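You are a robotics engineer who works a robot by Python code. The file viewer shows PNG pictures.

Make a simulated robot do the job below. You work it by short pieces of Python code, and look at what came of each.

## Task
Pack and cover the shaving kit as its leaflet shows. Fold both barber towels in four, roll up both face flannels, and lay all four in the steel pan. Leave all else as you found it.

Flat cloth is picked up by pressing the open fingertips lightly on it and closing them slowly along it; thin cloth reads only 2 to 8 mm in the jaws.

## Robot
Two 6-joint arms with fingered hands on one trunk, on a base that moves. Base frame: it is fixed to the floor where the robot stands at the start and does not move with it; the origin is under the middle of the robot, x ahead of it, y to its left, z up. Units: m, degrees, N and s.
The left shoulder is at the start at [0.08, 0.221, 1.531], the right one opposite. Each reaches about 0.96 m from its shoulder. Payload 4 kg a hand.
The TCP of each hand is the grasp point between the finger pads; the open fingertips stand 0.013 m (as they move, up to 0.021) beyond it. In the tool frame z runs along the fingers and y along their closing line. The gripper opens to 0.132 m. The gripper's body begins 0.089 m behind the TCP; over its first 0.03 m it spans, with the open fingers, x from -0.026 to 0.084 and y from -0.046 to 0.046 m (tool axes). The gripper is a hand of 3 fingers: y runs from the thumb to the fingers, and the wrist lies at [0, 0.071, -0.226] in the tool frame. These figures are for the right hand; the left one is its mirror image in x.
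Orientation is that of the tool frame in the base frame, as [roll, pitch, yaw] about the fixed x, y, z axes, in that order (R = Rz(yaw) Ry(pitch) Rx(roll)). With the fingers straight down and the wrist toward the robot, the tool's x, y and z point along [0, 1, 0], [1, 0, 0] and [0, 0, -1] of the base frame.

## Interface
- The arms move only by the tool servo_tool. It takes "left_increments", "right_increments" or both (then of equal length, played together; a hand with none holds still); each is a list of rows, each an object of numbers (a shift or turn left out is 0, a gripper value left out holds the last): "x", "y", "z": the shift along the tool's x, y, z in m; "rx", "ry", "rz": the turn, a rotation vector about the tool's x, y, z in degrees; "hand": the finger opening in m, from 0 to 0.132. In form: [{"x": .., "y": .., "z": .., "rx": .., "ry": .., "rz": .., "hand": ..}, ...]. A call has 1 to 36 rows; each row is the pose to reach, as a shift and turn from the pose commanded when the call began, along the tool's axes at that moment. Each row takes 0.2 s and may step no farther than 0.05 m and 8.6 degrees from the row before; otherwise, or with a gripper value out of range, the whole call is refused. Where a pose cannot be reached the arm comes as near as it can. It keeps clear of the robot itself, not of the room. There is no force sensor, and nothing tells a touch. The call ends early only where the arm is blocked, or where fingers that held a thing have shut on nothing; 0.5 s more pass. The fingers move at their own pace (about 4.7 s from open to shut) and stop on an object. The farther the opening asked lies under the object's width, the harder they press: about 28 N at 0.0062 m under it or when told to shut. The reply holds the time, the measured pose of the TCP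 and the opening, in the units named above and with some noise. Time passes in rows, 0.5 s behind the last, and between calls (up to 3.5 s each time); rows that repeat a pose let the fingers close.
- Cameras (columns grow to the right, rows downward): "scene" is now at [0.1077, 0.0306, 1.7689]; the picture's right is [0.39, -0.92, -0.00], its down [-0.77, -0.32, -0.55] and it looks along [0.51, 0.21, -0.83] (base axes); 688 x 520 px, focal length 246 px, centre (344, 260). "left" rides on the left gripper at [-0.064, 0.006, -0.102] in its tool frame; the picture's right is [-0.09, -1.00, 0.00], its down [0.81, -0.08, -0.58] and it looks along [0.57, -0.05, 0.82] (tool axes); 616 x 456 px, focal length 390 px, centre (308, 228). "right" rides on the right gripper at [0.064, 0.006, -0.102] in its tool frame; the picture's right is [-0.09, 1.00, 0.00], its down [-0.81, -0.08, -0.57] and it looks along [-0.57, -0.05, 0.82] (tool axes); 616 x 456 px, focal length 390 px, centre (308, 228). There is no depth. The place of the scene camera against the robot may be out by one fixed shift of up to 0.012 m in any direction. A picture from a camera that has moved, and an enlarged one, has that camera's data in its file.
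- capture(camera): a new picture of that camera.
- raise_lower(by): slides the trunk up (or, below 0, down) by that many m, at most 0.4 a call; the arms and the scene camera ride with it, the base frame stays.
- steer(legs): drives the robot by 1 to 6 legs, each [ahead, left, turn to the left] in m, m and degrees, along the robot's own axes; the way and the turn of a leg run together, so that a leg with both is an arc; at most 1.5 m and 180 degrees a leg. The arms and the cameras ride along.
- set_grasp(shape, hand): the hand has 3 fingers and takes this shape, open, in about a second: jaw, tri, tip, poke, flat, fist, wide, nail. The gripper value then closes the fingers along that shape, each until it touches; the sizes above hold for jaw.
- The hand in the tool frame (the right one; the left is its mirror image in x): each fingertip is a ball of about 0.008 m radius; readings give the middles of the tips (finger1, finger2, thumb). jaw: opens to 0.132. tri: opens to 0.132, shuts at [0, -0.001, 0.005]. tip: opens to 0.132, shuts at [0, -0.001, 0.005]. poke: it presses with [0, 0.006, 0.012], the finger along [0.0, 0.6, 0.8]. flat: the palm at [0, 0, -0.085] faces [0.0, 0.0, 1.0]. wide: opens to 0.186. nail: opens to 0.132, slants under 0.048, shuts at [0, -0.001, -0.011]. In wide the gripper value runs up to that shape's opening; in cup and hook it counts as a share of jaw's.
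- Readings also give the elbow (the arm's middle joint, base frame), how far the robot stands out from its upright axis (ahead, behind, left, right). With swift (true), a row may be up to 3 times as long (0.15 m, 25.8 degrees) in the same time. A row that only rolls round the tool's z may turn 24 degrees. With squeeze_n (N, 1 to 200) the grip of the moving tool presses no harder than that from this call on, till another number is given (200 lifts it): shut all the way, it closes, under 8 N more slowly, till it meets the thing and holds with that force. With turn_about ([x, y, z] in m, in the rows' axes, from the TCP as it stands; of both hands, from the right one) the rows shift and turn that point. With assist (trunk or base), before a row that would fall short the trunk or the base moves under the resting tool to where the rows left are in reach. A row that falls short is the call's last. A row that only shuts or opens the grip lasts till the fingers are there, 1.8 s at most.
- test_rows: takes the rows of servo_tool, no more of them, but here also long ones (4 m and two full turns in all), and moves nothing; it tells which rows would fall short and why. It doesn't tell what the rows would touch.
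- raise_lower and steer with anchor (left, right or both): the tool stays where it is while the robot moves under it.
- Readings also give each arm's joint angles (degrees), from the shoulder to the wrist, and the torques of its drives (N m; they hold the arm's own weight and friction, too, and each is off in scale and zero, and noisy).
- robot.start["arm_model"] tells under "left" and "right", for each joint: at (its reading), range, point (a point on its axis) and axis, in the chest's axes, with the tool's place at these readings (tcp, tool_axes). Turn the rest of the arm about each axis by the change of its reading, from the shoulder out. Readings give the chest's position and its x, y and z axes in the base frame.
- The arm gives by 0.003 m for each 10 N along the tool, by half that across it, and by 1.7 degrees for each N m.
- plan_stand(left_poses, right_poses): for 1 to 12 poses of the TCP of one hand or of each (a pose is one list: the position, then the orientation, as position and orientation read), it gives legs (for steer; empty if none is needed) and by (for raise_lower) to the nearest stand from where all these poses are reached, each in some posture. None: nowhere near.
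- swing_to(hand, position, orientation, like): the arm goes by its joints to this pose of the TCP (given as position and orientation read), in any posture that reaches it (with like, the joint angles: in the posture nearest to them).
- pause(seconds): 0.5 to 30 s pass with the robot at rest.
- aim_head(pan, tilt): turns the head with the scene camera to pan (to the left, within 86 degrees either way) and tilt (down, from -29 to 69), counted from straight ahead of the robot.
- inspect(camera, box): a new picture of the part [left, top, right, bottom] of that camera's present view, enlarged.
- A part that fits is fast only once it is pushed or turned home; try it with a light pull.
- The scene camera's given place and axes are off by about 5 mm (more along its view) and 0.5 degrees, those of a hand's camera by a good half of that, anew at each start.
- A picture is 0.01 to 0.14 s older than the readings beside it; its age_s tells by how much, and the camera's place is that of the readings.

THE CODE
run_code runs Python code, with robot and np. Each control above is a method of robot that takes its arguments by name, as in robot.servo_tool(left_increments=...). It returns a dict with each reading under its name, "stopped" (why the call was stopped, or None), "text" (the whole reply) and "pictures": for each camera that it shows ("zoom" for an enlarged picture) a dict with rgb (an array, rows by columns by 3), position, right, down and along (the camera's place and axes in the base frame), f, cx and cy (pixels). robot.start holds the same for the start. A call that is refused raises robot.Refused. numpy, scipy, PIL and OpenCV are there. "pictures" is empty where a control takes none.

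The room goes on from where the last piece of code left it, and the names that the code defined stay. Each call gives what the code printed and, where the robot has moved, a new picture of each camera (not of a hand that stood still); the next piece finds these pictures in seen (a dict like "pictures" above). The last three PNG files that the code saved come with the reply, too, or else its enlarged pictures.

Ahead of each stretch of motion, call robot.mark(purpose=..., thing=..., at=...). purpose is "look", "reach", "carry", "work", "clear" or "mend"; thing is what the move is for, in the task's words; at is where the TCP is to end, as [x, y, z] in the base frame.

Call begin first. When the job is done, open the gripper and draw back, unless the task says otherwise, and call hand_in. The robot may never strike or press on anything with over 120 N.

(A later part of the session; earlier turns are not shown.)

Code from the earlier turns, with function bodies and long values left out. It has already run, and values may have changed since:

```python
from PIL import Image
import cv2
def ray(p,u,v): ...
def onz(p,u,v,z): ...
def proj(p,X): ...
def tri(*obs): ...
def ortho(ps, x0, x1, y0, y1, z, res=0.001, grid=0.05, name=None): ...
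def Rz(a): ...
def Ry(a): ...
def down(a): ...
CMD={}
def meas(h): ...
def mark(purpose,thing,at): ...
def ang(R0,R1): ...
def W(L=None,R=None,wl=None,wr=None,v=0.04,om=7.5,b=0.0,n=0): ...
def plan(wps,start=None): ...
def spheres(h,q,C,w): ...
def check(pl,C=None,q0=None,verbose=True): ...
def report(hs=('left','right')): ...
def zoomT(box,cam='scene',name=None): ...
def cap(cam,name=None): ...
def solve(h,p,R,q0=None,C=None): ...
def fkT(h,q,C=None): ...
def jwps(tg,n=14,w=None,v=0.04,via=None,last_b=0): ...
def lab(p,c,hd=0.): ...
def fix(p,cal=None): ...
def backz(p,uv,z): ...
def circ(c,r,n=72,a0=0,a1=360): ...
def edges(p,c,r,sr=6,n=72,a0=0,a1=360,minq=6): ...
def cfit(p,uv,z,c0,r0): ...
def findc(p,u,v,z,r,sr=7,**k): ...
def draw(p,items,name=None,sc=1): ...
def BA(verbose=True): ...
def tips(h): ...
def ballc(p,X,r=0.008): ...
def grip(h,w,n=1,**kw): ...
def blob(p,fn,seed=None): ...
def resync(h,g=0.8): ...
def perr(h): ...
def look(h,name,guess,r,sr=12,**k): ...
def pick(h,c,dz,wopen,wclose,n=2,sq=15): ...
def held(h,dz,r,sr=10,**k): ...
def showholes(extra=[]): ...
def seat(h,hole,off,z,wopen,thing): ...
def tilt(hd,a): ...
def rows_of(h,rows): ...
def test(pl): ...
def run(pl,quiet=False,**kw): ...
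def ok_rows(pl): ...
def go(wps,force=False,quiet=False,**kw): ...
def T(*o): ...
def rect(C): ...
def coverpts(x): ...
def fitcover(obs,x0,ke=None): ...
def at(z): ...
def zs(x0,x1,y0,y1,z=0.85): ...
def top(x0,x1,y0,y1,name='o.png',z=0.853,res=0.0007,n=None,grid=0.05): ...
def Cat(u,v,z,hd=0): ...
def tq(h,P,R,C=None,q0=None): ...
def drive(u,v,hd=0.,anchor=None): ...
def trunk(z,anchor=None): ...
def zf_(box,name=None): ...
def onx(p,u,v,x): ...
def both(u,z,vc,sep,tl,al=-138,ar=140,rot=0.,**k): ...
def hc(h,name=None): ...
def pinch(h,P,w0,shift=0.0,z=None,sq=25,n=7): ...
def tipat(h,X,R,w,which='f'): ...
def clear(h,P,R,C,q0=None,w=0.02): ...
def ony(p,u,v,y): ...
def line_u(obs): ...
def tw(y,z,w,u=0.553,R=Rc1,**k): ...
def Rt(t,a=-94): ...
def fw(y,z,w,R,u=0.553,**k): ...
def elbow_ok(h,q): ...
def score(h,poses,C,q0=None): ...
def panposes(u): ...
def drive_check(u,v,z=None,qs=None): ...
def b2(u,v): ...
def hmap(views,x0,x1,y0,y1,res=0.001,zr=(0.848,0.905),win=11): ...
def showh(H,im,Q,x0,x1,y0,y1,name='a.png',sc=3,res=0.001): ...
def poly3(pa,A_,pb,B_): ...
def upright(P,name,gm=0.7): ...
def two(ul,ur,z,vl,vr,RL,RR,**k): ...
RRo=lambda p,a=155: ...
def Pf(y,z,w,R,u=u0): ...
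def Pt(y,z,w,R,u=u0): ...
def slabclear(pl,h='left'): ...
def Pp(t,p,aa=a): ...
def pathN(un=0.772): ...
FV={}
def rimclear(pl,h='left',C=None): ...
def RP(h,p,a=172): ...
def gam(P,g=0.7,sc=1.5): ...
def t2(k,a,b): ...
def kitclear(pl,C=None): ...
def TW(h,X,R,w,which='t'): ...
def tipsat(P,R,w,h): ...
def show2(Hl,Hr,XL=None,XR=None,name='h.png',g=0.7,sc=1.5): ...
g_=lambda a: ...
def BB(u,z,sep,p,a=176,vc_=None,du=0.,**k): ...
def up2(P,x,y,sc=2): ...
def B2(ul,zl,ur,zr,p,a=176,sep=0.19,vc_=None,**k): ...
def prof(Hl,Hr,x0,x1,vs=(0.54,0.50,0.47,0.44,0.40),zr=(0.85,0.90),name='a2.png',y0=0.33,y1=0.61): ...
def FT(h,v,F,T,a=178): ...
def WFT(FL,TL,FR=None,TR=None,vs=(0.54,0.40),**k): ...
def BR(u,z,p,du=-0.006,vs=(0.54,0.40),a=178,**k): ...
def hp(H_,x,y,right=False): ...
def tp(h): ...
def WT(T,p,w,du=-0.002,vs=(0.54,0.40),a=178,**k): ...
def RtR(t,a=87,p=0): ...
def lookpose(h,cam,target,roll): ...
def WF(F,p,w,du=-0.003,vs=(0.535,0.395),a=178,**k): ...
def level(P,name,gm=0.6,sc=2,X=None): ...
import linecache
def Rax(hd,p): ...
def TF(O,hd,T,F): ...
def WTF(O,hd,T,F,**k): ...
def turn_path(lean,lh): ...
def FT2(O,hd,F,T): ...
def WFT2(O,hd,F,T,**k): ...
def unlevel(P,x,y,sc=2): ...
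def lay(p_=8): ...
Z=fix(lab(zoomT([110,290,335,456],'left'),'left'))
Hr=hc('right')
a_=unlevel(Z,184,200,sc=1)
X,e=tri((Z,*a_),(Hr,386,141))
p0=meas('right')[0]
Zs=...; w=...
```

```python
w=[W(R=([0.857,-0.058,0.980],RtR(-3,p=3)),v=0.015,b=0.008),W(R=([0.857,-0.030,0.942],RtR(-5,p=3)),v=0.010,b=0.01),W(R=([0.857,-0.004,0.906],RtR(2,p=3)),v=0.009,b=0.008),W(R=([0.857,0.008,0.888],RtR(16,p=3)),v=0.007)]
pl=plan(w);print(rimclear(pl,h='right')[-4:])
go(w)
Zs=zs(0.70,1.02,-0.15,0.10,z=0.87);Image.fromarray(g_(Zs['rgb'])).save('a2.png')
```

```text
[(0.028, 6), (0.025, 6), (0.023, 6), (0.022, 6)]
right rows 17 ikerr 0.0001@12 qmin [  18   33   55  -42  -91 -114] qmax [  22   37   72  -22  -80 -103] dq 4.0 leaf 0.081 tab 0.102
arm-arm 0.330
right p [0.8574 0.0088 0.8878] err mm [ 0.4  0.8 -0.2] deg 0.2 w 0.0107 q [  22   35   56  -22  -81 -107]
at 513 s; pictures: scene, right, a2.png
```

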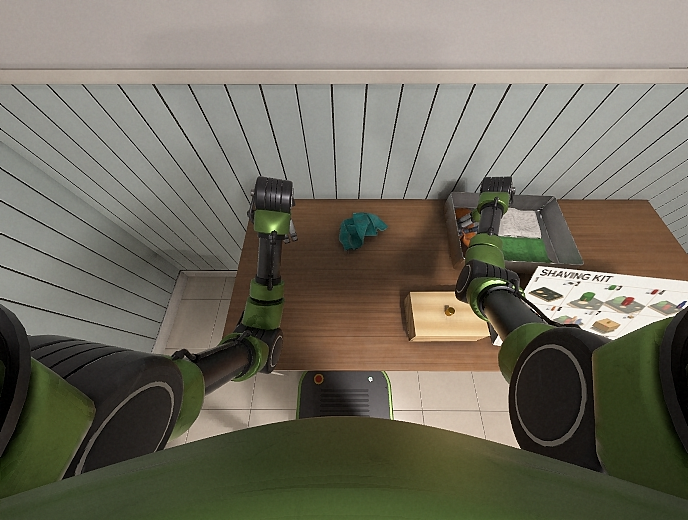

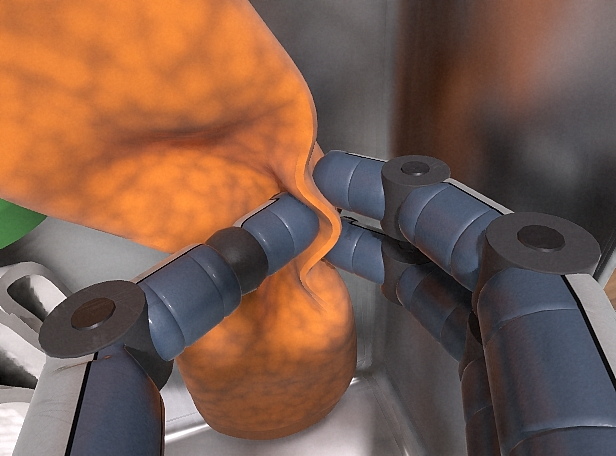

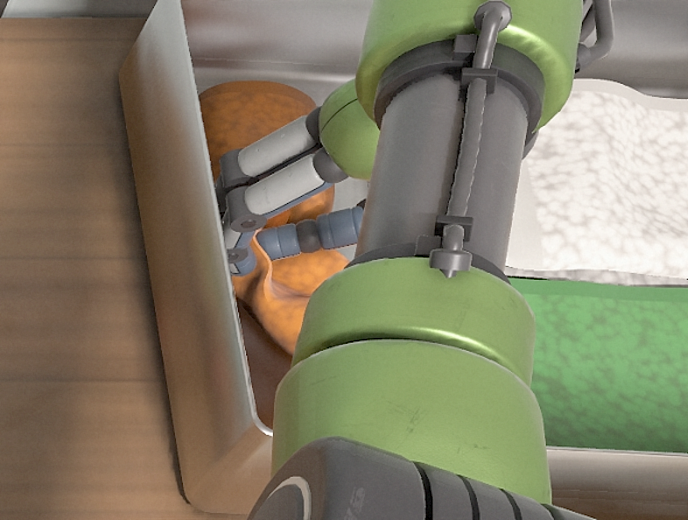

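```python
Hr=hc('right')
o1=ortho([Hr],0.72,1.02,-0.12,0.08,0.875,res=0.0004,grid=0.02);o2=ortho([Zs],0.72,1.02,-0.12,0.08,0.875,res=0.0004,grid=0.02)
Image.fromarray(np.hstack([g_(o1),g_(o2)])).save('a2.png')
```

```text
at 513 s; pictures: a2.png
```

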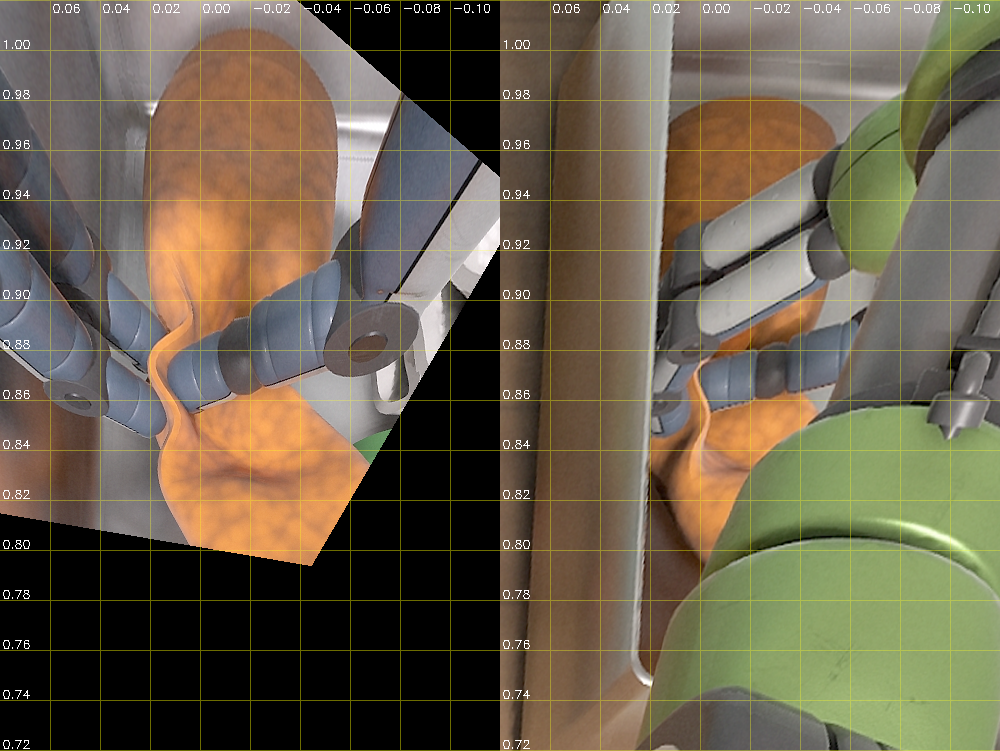

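```python
mark('mend','orange face flannel',[0.857,0.008,0.888])
w=[W(R=([0.857,0.0,0.925],RtR(6,a=83,p=3)),v=0.012,b=0.01),W(R=([0.857,-0.016,0.985],RtR(0,a=77,p=3)),v=0.014)]
pl=plan(w);print(min(rimclear(pl,h='right')))
go(w)
Hr=hc('right');Zs=zs(0.70,1.02,-0.15,0.10,z=0.87)
o1=ortho([Hr],0.72,1.02,-0.12,0.08,0.93,res=0.0004,grid=0.02);o2=ortho([Zs],0.72,1.02,-0.12,0.08,0.92,res=0.0004,grid=0.02)
Image.fromarray(np.hstack([g_(o1),g_(o2)])).save('a2.png')
```

```text
(0.023, 6)
right rows 8 ikerr 0.0000@1 qmin [  18   34   58  -39  -96 -105] qmax [  21   37   68  -25  -82 -101] dq 3.0 leaf 0.087 tab 0.115
arm-arm 0.332
right p [ 0.8574 -0.015   0.9843] err mm [ 0.4  1.  -0.7] deg 0.4 w 0.0105 q [  18   36   69  -39  -96 -102]
at 516 s; pictures: scene, right, a2.png
```

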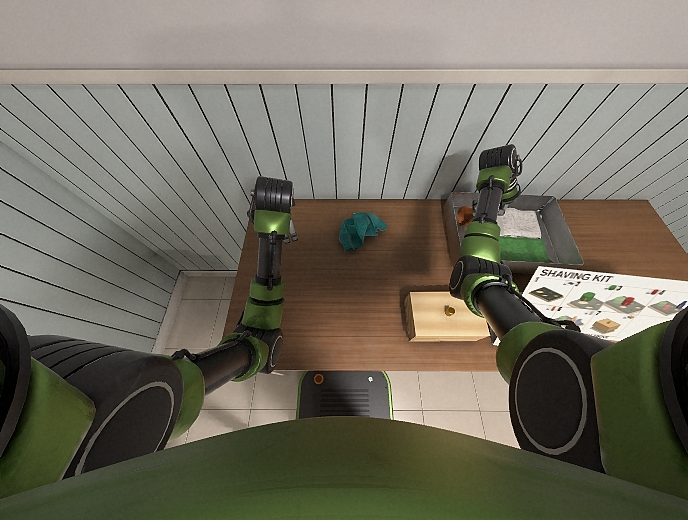

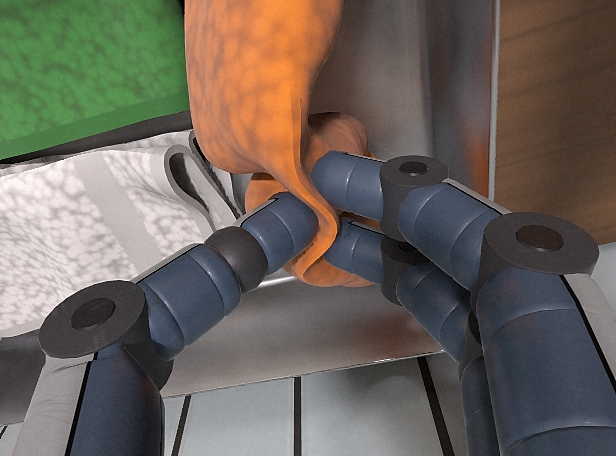

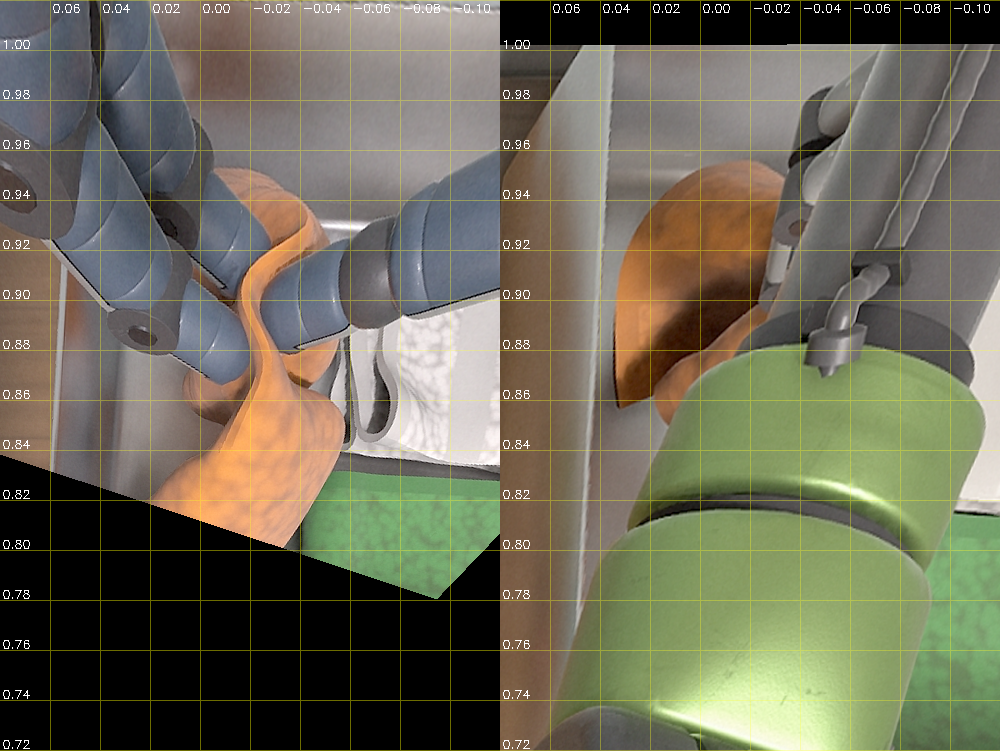

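```python
mark('carry','orange face flannel',[0.854,0.013,0.887])
w=[W(R=([0.855,-0.020,0.962],RtR(-2,a=77,p=3)),v=0.011,b=0.008),W(R=([0.854,-0.004,0.922],RtR(0,a=78,p=3)),v=0.009,b=0.008),W(R=([0.854,0.007,0.900],RtR(9,a=81,p=3)),v=0.008,b=0.006),W(R=([0.854,0.014,0.887],RtR(20,a=84,p=3)),v=0.006)]
pl=plan(w);print(min(rimclear(pl,h='right')))
go(w)
Hr=hc('right');Zs=zs(0.70,1.02,-0.15,0.10,z=0.87)
o1=ortho([Hr],0.72,1.02,-0.12,0.08,0.88,res=0.0004,grid=0.02);o2=ortho([Zs],0.72,1.02,-0.12,0.08,0.88,res=0.0004,grid=0.02)
Image.fromarray(np.hstack([g_(o1),g_(o2)])).save('a2.png')
```

```text
(0.018, 6)
right rows 13 ikerr 0.0002@1 qmin [  17   34   54  -41  -94 -106] qmax [ 23  36  67 -18 -82 -96] dq 4.0 leaf 0.074 tab 0.099
arm-arm 0.330
right p [0.8542 0.0142 0.8873] err mm [0.2 0.2 0.3] deg 0.3 w 0.01 q [  24   35   56  -18  -83 -106]
at 519 s; pictures: scene, right, a2.png
```

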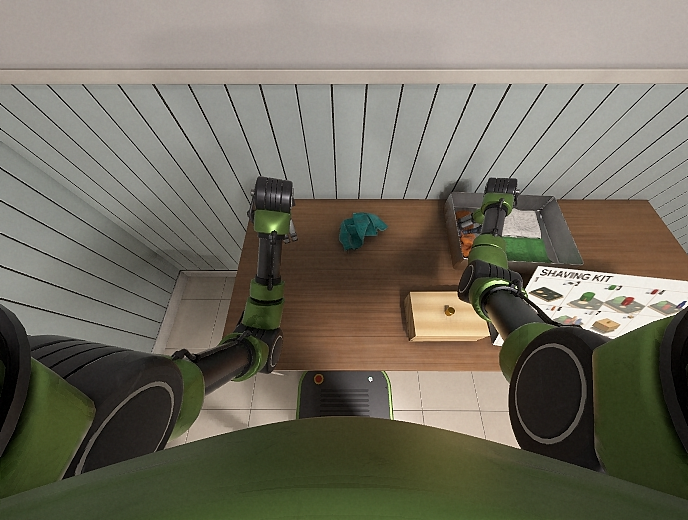

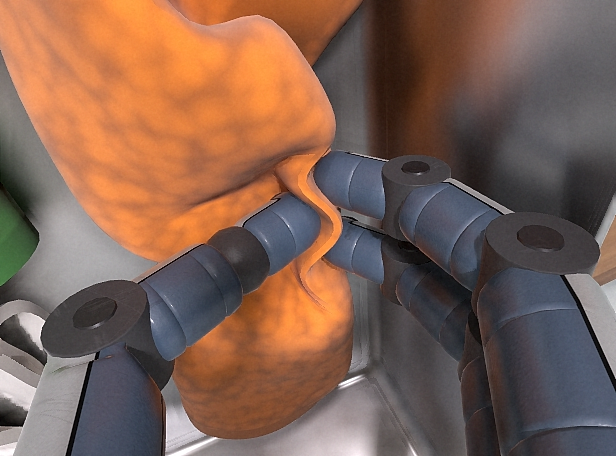

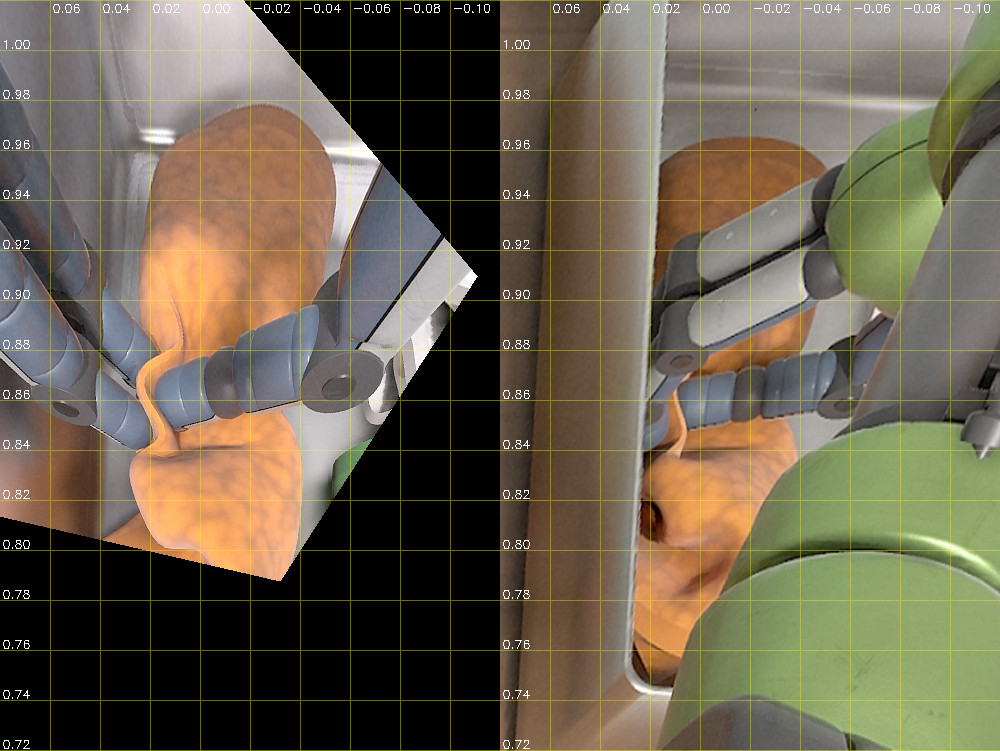

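```python
w=[W(R=([0.873,0.013,0.889],RtR(20,a=86,p=3)),v=0.006)]
print(min(rimclear(plan(w),h='right')))
go(w)
Hr=hc('right');Zs=zs(0.70,1.02,-0.15,0.10,z=0.87)
o1=ortho([Hr],0.72,1.02,-0.12,0.08,0.88,res=0.0004,grid=0.02);o2=ortho([Zs],0.72,1.02,-0.12,0.08,0.88,res=0.0004,grid=0.02)
Image.fromarray(np.hstack([g_(o1),g_(o2)])).save('a2.png')
```

```text
(0.018, 6)
right rows 4 ikerr 0.0002@3 qmin [  23   37   47  -18  -81 -106] qmax [  23   40   53  -18  -79 -106] dq 2.0 leaf 0.076 tab 0.099
arm-arm 0.338
right p [0.8736 0.0138 0.8888] err mm [ 0.6  0.8 -0.2] deg 0.4 w 0.01 q [  23   40   48  -18  -79 -106]
at 520 s; pictures: scene, right, a2.png
```

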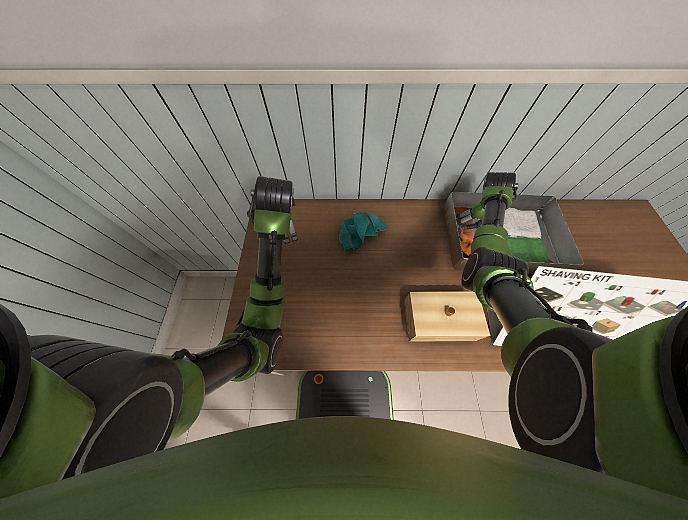

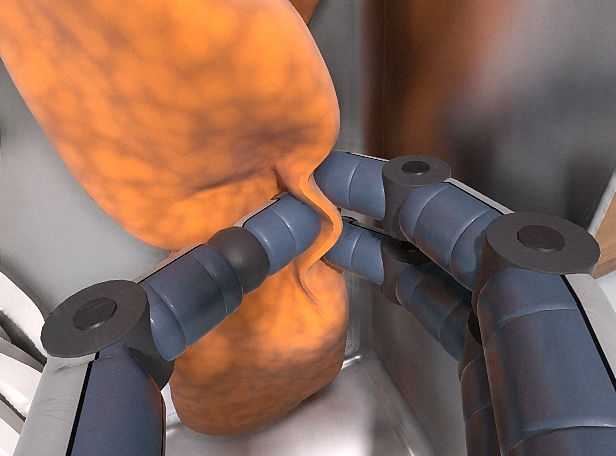

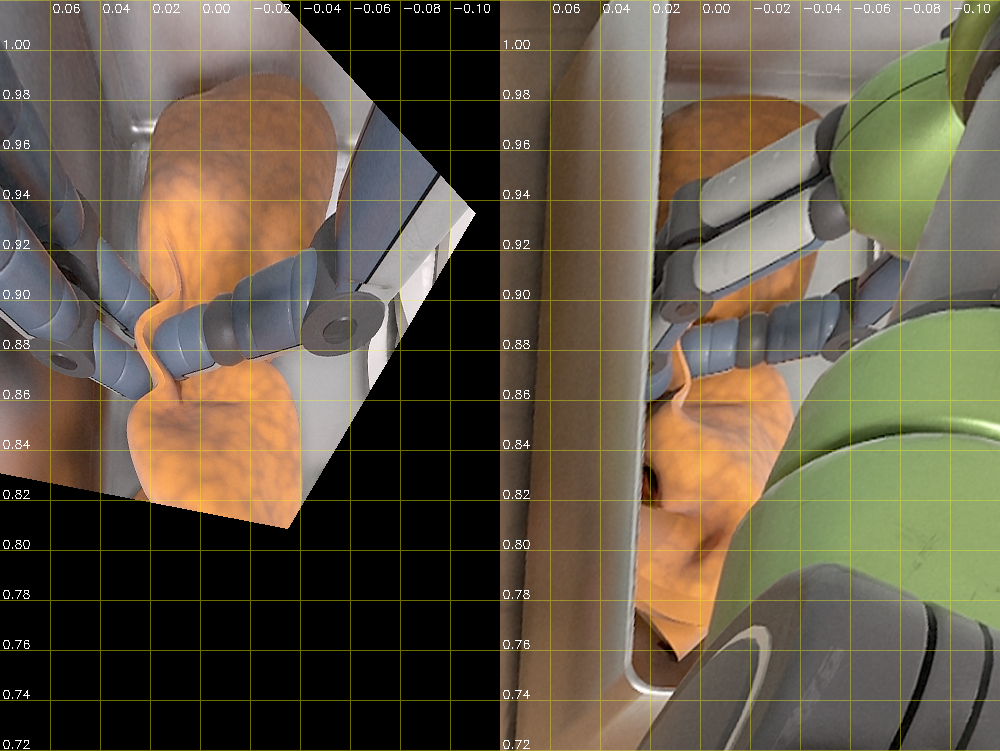

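```python
R1=RtR(22,a=86,p=3);F0=tp('right');print(F0)
Fc=CMD['right'][0]+CMD['right'][1]@np.array([0,0.005+0.008,0.005])
w=[W(R=(tipat('right',Fc+[0,0.001,0.008],RtR(16,a=86,p=3),0.04,'f'),RtR(16,a=86,p=3)),wr=0.04,n=5),
   W(R=(tipat('right',Fc+[0,0.002,0.05],RtR(18,a=86,p=3),0.055,'f'),RtR(18,a=86,p=3)),wr=0.055,v=0.012,b=0.015),
   W(R=([0.84,0.0,1.0],RtR(8,a=90,p=0)),wr=0.08,v=0.025,b=0.02),W(R=([0.775,0.02,1.03],RtR(0,a=95,p=-3)),wr=0.10,v=0.025)]
pl=plan(w);print(min(rimclear(pl,h='right')));print(check(pl))
mark('clear','orange face flannel',w[-1]['right'][0])
go(w,quiet=True)
Hr=hc('right');Zs=zs(0.70,1.02,-0.15,0.10,z=0.87)
o1=ortho([Hr],0.70,1.02,-0.12,0.08,0.88,res=0.0004,grid=0.02);o2=ortho([Zs],0.70,1.02,-0.12,0.08,0.88,res=0.0004,grid=0.02)
Image.fromarray(np.hstack([g_(o1),g_(o2)])).save('a2.png')
```

```text
(array([0.8745, 0.8881]), array([0.8737, 0.8864]))
(0.01, 6)
right rows 15 ikerr 0.0002@6 qmin [  17   25   48  -39 -102 -128] qmax [  23   40   95  -19  -79 -105] dq 7.0 leaf 0.083 tab 0.102
arm-arm 0.323
True
at 524 s; pictures: scene, right, a2.png
```

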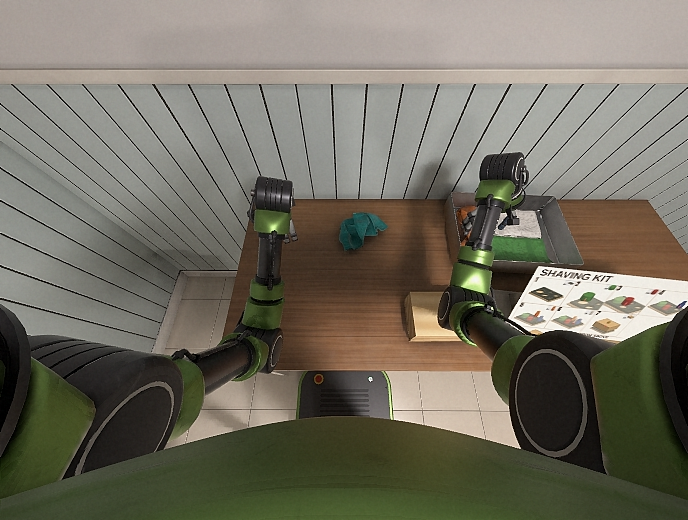

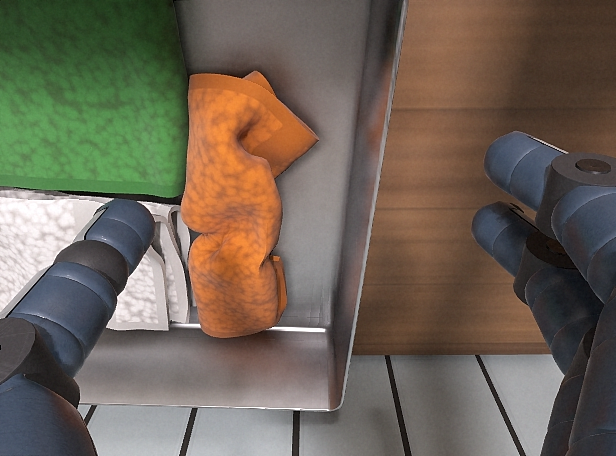

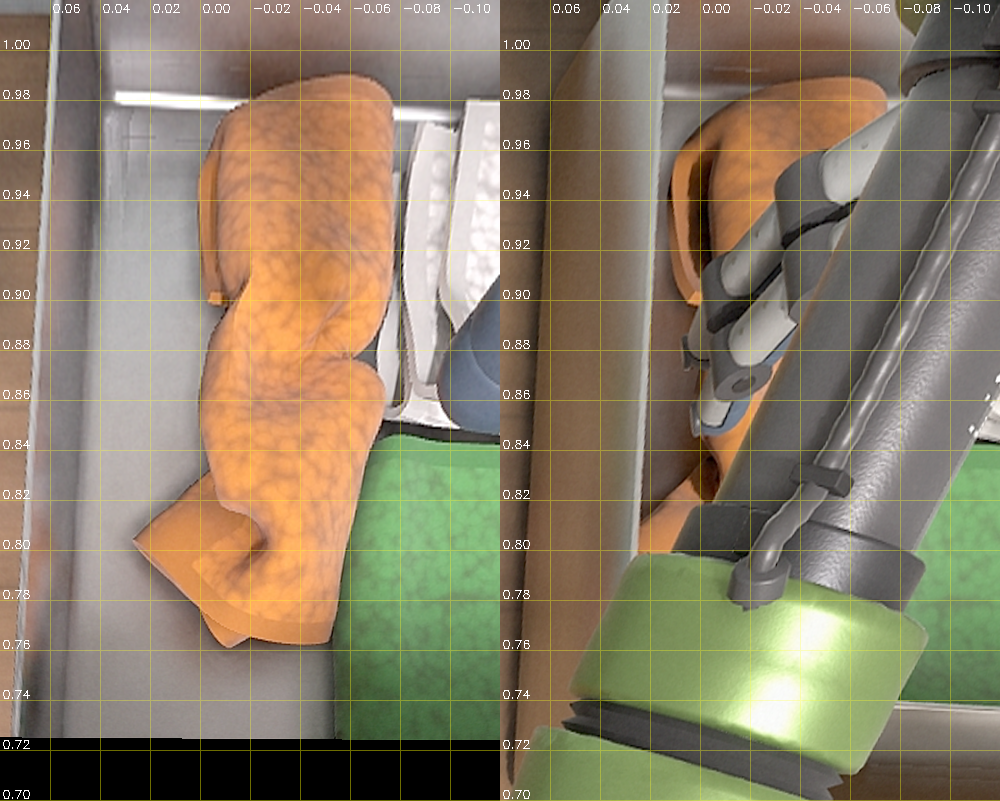

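```python
Z1=fix(lab(zoomT([160,55,350,196],'right'),'right'));Z2=fix(lab(zoomT([150,200,340,341],'right'),'right'))
a=np.vstack([g_(Z2['rgb'])[::-1,::-1],g_(Z1['rgb'])[::-1,::-1]]);Image.fromarray(cv2.resize(a,None,fx=1.4,fy=1.4,interpolation=cv2.INTER_CUBIC)).save('e.png')
FV['or_pan_r']=hc('right');FV['or_pan_z']=(Z1,Z2)
Zs=zs(0.72,1.0,-0.09,0.05,z=0.86);Image.fromarray(g_(Zs['rgb'])).save('a2.png')
```

```text
at 524 s; pictures: e.png, a2.png
```

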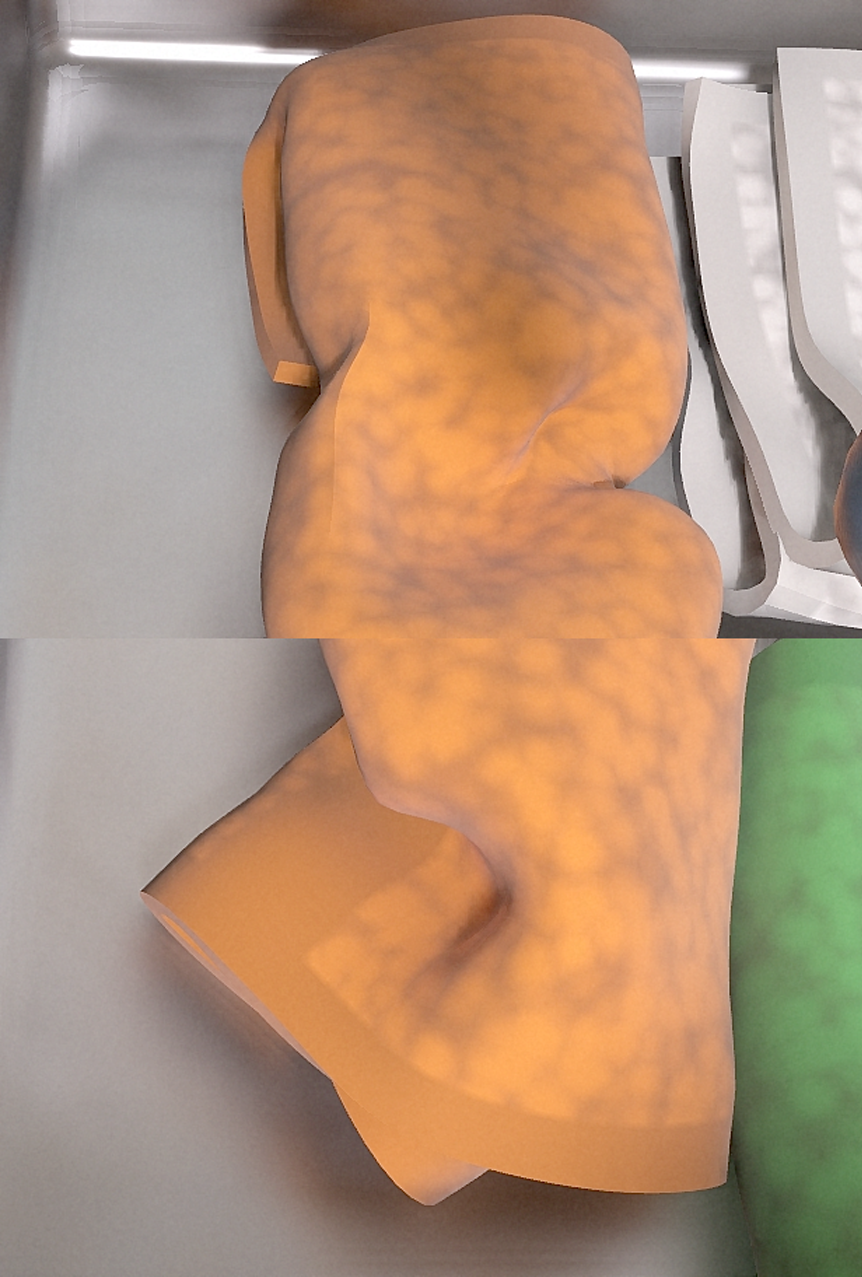

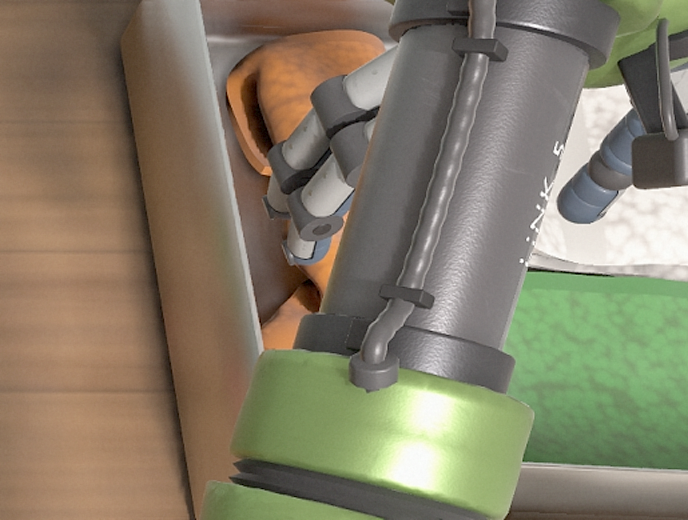

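```python
Zs=zs(0.77,1.0,0.27,0.51,z=0.86);Image.fromarray(cv2.resize(g_(Zs['rgb']),None,fx=1.5,fy=1.5,interpolation=cv2.INTER_CUBIC)).save('a1.png')
Zl=fix(lab(zoomT([205,250,420,409],'left'),'left'));Image.fromarray(cv2.resize(g_(Zl['rgb']),None,fx=1.5,fy=1.5,interpolation=cv2.INTER_CUBIC)).save('a2.png')
A_=np.array([0.923,0.4286,0.9135]);B_=np.array([0.9016,0.2856,0.855])
print(proj(Zs,np.array([A_,B_]))*1.5,proj(Zl,np.array([A_,B_]))*1.5)
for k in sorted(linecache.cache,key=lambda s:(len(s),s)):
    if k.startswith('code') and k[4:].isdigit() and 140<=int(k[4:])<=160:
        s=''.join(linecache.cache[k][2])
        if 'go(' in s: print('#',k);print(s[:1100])
```

```text
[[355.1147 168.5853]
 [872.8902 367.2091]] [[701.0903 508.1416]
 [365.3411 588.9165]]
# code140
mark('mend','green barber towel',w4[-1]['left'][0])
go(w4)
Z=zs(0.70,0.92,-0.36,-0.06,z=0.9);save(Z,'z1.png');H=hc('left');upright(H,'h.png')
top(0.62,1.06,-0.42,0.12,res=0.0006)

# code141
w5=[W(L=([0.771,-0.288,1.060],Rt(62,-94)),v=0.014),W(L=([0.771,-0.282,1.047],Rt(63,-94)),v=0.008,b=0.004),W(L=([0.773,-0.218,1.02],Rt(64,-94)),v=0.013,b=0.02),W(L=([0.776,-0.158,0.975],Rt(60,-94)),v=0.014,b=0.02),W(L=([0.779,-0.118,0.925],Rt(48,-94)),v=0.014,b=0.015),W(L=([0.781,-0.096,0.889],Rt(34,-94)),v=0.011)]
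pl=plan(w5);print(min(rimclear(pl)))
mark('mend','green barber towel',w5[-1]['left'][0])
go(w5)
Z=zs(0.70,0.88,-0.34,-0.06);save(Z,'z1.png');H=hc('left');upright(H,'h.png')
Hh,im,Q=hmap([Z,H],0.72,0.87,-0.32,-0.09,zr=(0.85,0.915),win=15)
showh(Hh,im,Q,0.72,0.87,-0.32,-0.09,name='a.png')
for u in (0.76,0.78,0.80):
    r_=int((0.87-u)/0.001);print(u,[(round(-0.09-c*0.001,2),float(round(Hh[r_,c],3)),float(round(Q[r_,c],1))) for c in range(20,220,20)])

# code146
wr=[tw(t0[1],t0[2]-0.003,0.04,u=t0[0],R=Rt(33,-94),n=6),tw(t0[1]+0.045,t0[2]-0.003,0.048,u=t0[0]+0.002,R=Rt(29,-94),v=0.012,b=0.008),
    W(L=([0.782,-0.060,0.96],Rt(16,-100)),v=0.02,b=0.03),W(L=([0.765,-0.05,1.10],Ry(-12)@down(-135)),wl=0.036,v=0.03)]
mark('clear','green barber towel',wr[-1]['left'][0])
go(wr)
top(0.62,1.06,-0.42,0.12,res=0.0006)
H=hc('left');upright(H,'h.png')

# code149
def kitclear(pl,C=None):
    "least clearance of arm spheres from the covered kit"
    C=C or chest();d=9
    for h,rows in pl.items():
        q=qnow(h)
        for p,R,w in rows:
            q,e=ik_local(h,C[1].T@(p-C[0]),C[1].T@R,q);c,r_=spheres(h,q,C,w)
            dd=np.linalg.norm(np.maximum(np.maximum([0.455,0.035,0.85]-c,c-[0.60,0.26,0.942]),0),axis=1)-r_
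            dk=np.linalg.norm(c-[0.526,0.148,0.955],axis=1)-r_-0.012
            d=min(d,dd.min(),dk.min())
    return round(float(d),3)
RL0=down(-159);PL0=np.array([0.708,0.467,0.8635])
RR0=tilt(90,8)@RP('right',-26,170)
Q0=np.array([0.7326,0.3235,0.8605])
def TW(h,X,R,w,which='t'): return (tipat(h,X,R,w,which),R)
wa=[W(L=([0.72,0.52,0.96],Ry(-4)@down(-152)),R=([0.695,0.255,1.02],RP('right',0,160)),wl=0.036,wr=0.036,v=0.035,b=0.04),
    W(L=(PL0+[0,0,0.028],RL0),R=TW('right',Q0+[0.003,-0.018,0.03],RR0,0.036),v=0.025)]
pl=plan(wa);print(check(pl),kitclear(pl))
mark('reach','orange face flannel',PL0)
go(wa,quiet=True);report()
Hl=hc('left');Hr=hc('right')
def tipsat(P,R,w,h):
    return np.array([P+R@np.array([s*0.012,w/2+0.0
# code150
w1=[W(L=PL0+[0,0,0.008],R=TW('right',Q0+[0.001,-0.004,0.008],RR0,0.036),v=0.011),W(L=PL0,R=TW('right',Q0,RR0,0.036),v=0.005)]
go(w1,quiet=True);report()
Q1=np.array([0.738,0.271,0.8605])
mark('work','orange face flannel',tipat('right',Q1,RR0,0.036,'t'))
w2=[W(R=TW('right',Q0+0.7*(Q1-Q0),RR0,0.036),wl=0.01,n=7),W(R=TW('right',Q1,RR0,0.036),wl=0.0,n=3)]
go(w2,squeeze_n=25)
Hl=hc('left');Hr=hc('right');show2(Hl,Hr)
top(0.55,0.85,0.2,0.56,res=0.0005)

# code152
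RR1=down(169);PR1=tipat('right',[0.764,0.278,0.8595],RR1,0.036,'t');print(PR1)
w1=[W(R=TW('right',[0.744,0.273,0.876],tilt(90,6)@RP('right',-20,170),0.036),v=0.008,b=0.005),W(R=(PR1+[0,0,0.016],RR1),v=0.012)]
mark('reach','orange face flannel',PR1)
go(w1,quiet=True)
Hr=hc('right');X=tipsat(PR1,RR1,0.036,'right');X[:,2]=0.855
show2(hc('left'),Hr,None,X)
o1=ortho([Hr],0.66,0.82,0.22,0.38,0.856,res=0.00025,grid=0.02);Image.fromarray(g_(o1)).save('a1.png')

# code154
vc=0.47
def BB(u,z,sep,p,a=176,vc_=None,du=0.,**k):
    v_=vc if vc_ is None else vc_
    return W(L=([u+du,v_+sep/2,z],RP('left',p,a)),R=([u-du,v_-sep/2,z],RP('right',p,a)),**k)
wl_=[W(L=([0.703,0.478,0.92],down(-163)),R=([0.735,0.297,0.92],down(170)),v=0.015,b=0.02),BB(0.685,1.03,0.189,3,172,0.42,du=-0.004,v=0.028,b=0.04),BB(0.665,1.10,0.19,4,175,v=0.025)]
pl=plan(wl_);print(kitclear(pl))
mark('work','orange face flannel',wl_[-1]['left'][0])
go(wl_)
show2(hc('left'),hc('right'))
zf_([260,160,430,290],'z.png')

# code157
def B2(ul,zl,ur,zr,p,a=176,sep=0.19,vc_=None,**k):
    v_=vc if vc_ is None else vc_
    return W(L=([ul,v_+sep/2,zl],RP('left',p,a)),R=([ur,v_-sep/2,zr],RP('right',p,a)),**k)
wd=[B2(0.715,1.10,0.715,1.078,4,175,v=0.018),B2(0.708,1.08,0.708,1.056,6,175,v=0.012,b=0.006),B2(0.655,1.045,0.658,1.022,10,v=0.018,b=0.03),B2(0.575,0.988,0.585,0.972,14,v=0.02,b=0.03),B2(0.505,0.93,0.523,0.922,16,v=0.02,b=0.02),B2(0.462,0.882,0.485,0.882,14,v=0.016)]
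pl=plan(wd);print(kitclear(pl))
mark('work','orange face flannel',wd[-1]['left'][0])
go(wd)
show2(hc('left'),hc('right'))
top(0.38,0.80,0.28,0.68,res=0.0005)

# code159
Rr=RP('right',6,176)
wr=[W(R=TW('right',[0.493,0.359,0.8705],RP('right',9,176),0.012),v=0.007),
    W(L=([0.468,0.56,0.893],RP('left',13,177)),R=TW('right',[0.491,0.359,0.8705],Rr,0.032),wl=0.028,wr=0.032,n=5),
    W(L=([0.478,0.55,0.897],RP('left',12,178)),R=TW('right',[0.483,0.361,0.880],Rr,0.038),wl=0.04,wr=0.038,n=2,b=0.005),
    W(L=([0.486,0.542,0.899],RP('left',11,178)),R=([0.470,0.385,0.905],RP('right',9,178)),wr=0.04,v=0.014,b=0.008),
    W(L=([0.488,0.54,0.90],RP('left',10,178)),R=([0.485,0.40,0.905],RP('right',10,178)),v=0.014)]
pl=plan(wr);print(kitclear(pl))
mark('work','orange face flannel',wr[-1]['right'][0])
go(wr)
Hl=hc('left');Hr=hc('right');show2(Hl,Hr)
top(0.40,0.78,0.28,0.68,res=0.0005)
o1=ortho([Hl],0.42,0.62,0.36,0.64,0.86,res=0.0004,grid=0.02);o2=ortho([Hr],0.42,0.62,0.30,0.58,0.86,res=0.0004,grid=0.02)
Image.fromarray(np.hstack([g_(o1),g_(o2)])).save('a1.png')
at 524 s; pictures: a1.png, a2.png
```

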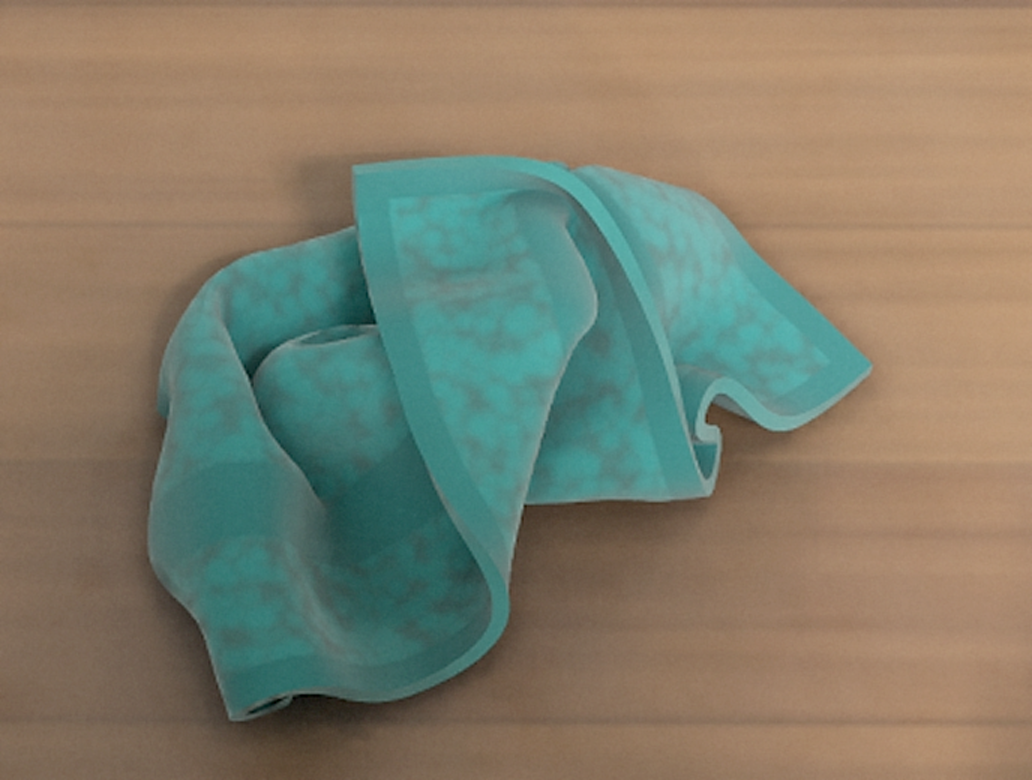

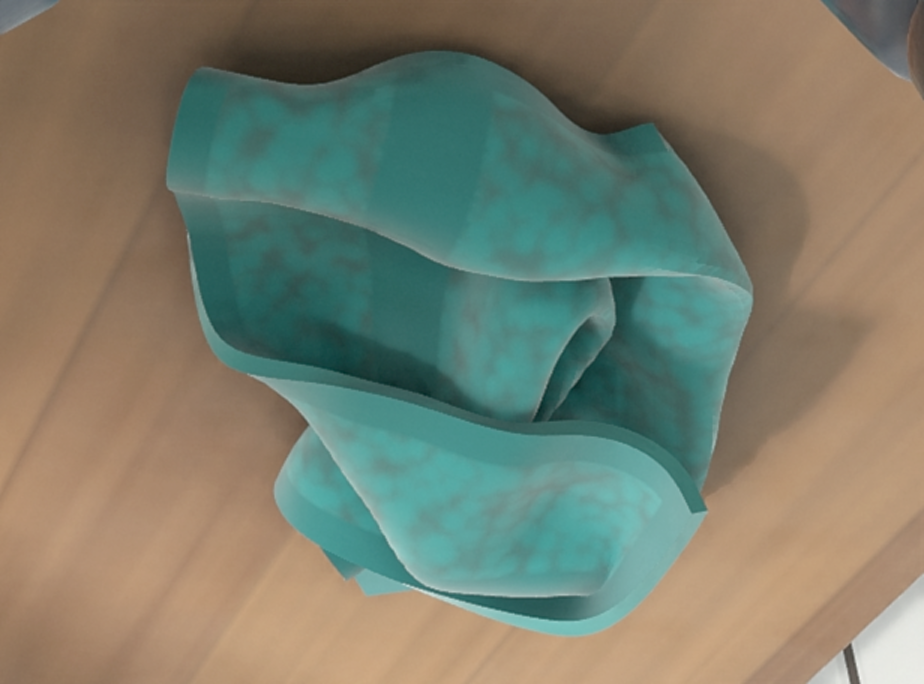

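```python
def curve3(P1,pts1,P2,pts2,sc=1.5):
    c2=np.array(pts2,float)/sc;d=np.r_[0,np.cumsum(np.linalg.norm(np.diff(c2,axis=0),axis=1))];t=np.linspace(0,d[-1],400);c2=np.c_[np.interp(t,d,c2[:,0]),np.interp(t,d,c2[:,1])]
    out=[]
    for x,y in pts1:
        r=[tri((P1,x/sc,y/sc),(P2,*q)) for q in c2];k=int(np.argmin([np.linalg.norm(np.cross(ray(P1,x/sc,y/sc)[1]/np.linalg.norm(ray(P1,x/sc,y/sc)[1]),X-ray(P1,x/sc,y/sc)[0])) for X,e in r]));out.append(r[k][0])
    return np.array(out)
AC=curve3(Zs,[(353,166),(358,225),(368,295),(388,365),(420,440),(462,520),(490,575),(492,625),(450,672),(380,698),(300,690),(240,712)],Zl,[(707,510),(680,468),(640,435),(590,421),(520,421),(440,400),(340,375),(245,358),(210,325),(192,260),(180,195),(168,185),(178,115),(205,68)])
print(AC.round(3),np.linalg.norm(np.diff(AC,axis=0),axis=1).sum())
print(tri((Zs,353/1.5,166/1.5),(Zl,707/1.5,510/1.5)),tri((Zs,872/1.5,368/1.5),(Zl,364/1.5,594/1.5)))
Hh,im,Q=hmap([Zs,Zl],0.78,0.97,0.27,0.50,zr=(0.85,0.93),win=9);showh(Hh,im,Q,0.78,0.97,0.27,0.50,name='a2.png',sc=3)
for u in (0.93,0.92,0.91,0.90,0.89,0.88,0.86):
    r_=int((0.97-u)/0.001);print(u,' '.join('%.2f:%.3f'%(0.5-c*0.001,Hh[r_,c]) if Q[r_,c]>0.45 else '     -    ' for c in range(20,150,10)))
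```

```text
[[0.924 0.429 0.914]
 [0.915 0.428 0.9  ]
 [0.895 0.425 0.896]
 [0.872 0.42  0.898]
 [0.852 0.412 0.892]
 [0.833 0.401 0.885]
 [0.821 0.394 0.877]
 [0.812 0.393 0.866]
 [0.803 0.404 0.857]
 [0.793 0.422 0.862]
 [0.787 0.443 0.875]
 [0.787 0.458 0.865]] 0.2171209711808332
(array([0.9239, 0.4292, 0.9139]), [0.0003, 0.0003]) (array([0.9006, 0.2862, 0.8569]), [0.0005, 0.0005])
0.93 0.48:0.852 0.47:0.852 0.46:0.915 0.45:0.915 0.44:0.869 0.43:0.917 0.42:0.914 0.41:0.911 0.40:0.905 0.39:0.906 0.38:0.921 0.37:0.867 0.36:0.902
0.92 0.48:0.852 0.47:0.873 0.46:0.927 0.45:0.927 0.44:0.872 0.43:0.928 0.42:0.915 0.41:0.893 0.40:0.901 0.39:0.904 0.38:0.912 0.37:0.909 0.36:0.921
0.91 0.48:0.871 0.47:0.872 0.46:0.916 0.45:0.904 0.44:0.871 0.43:0.870 0.42:0.914 0.41:0.900 0.40:0.900 0.39:0.906 0.38:0.906 0.37:0.907 0.36:0.885
0.9 0.48:0.867 0.47:0.885 0.46:0.909 0.45:0.875      -     0.43:0.864 0.42:0.900 0.41:0.891 0.40:0.899 0.39:0.907 0.38:0.907 0.37:0.852 0.36:0.904
0.89 0.48:0.916 0.47:0.887 0.46:0.885 0.45:0.854 0.44:0.914 0.43:0.851 0.42:0.902 0.41:0.894 0.40:0.874 0.39:0.908 0.38:0.850 0.37:0.852 0.36:0.927
0.88 0.48:0.907 0.47:0.886 0.46:0.887 0.45:0.925 0.44:0.888 0.43:0.890 0.42:0.915 0.41:0.907 0.40:0.908 0.39:0.910 0.38:0.850 0.37:0.905 0.36:0.888
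0.86 0.48:0.862 0.47:0.887 0.46:0.891 0.45:0.890 0.44:0.889 0.43:0.854 0.42:0.894 0.41:0.902 0.40:0.902 0.39:0.852 0.38:0.896 0.37:0.902 0.36:0.864
at 524 s; pictures: a2.png
```

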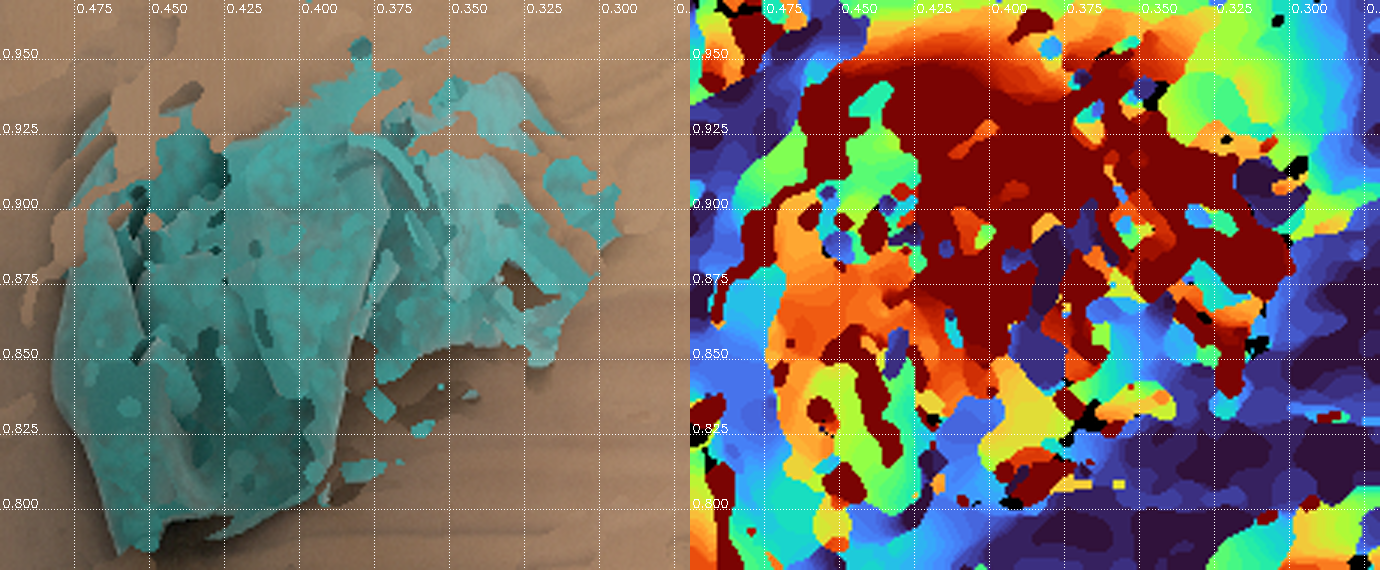

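```python
for q in((232,718),(205,632),(180,598),(152,560),(150,510)): print(q,onz(Zs,q[0]/1.5,q[1]/1.5,0.863).round(4))
def FTL(O,hd,T,F,p=0):
    "left hand: thumb tip at T=(s,z), fingertips at F=(s,z); s from O along hd (thumb -> fingers)"
    d=np.array(F)-np.array(T);L=np.hypot(*d);s=np.sqrt(L*L-0.001**2);t=np.degrees(np.arctan2(d[1],d[0])+np.arctan2(0.001,s));R=tilt(hd+90,p)@tilt(hd,t)@down(hd)
    m=(np.array(F)+np.array(T))/2;n=Rz(hd)@np.array([1.,0,0])
    return (np.array([O[0],O[1],0])+m[0]*n+[0,0,m[1]]-R@np.array([0,0,0.0045]),R),max(s-0.016,0.)
OF=(0.806,0.466);hF=-80
PFa,wFa=FTL(OF,hF,(-0.014,0.92),(0.040,0.93))
RA=Ry(18)@down(178)
wa=[W(R=([0.80,0.14,1.05],RtR(0,a=125,p=0)),L=([0.785,0.55,1.01],RP('left',0,125)),wr=0.07,wl=0.045,v=0.035,b=0.04),W(R=([0.885,0.255,0.99],Ry(10)@down(168)),L=PFa,wl=wFa,wr=0.035,v=0.03)]
pl=plan(wa);print(check(pl),kitclear(pl))
```

```text
(232, 718) [0.7861 0.4605 0.863 ]
(205, 632) [0.8119 0.4676 0.863 ]
(180, 598) [0.8222 0.4742 0.863 ]
(152, 560) [0.8339 0.4817 0.863 ]
(150, 510) [0.8495 0.4824 0.863 ]
left rows 11 ikerr 0.0016@10 qmin [ -26   13   68  -40 -115 -149] qmax [-13  32 114 -25 -94 -62] dq 9.0 leaf 0.453 tab 0.146
right rows 11 ikerr 0.0000@10 qmin [  -3   21   79  -37 -101 -167] qmax [  15   31  105   -9  -82 -131] dq 6.0 leaf 0.116 tab 0.189
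arm-arm 0.060
True 0.094
at 524 s; pictures: none, as the robot has not moved
```

```python
for hF,p in((-85,10),(-90,10),(-95,8),(-90,16)):
    for zz in(0.06,0):
        P,w=FTL(OF,hF,(-0.012,0.8594+zz),(0.034,0.866+zz),p=p);q,e=solve('left',*P);print('L',hF,p,zz,q.round(),round(e,4))
for a,p in((178,-20),(165,-20),(160,-15),(150,-15),(165,-10),(178,0)):
    q,e=solve('right',[0.915,0.412,0.90],RP('right',p,a),q0=[-3,25,80,-10,-90,-150]);print('R',a,p,q.round(),round(e,4))
```

```text
L -85 10 0.06 [ -29.   26.   77.  -33. -110.  -63.] 0.0
L -85 10 0 [ -29.   26.   67.  -31. -102.  -57.] 0.0001
L -90 10 0.06 [ -29.   25.   78.  -33. -108.  -68.] 0.0
L -90 10 0 [-29.  25.  68. -32. -99. -62.] 0.0
L -95 8 0.06 [ -28.   26.   77.  -32. -106.  -73.] 0.0001
L -95 8 0 [-28.  25.  68. -31. -98. -68.] 0.0
L -90 16 0.06 [ -30.   22.   82.  -35. -104.  -65.] 0.0
L -90 16 0 [-30.  21.  73. -34. -96. -59.] 0.0
R 178 -20 [ -15.   59.   12.   -8.  -53. -159.] 0.0002
R 165 -20 [ -17.   57.   17.  -17.  -60. -143.] 0.0076
R 160 -15 [ -18.   51.   29.  -22.  -63. -137.] 0.0
R 150 -15 [ -19.   58.   14.  -28.  -62. -123.] 0.0002
R 165 -10 [ -18.   43.   44.  -20.  -63. -143.] 0.0
R 178 0 [ -18.   32.   61.  -15.  -56. -156.] 0.0002
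at 524 s; pictures: none, as the robot has not moved
```

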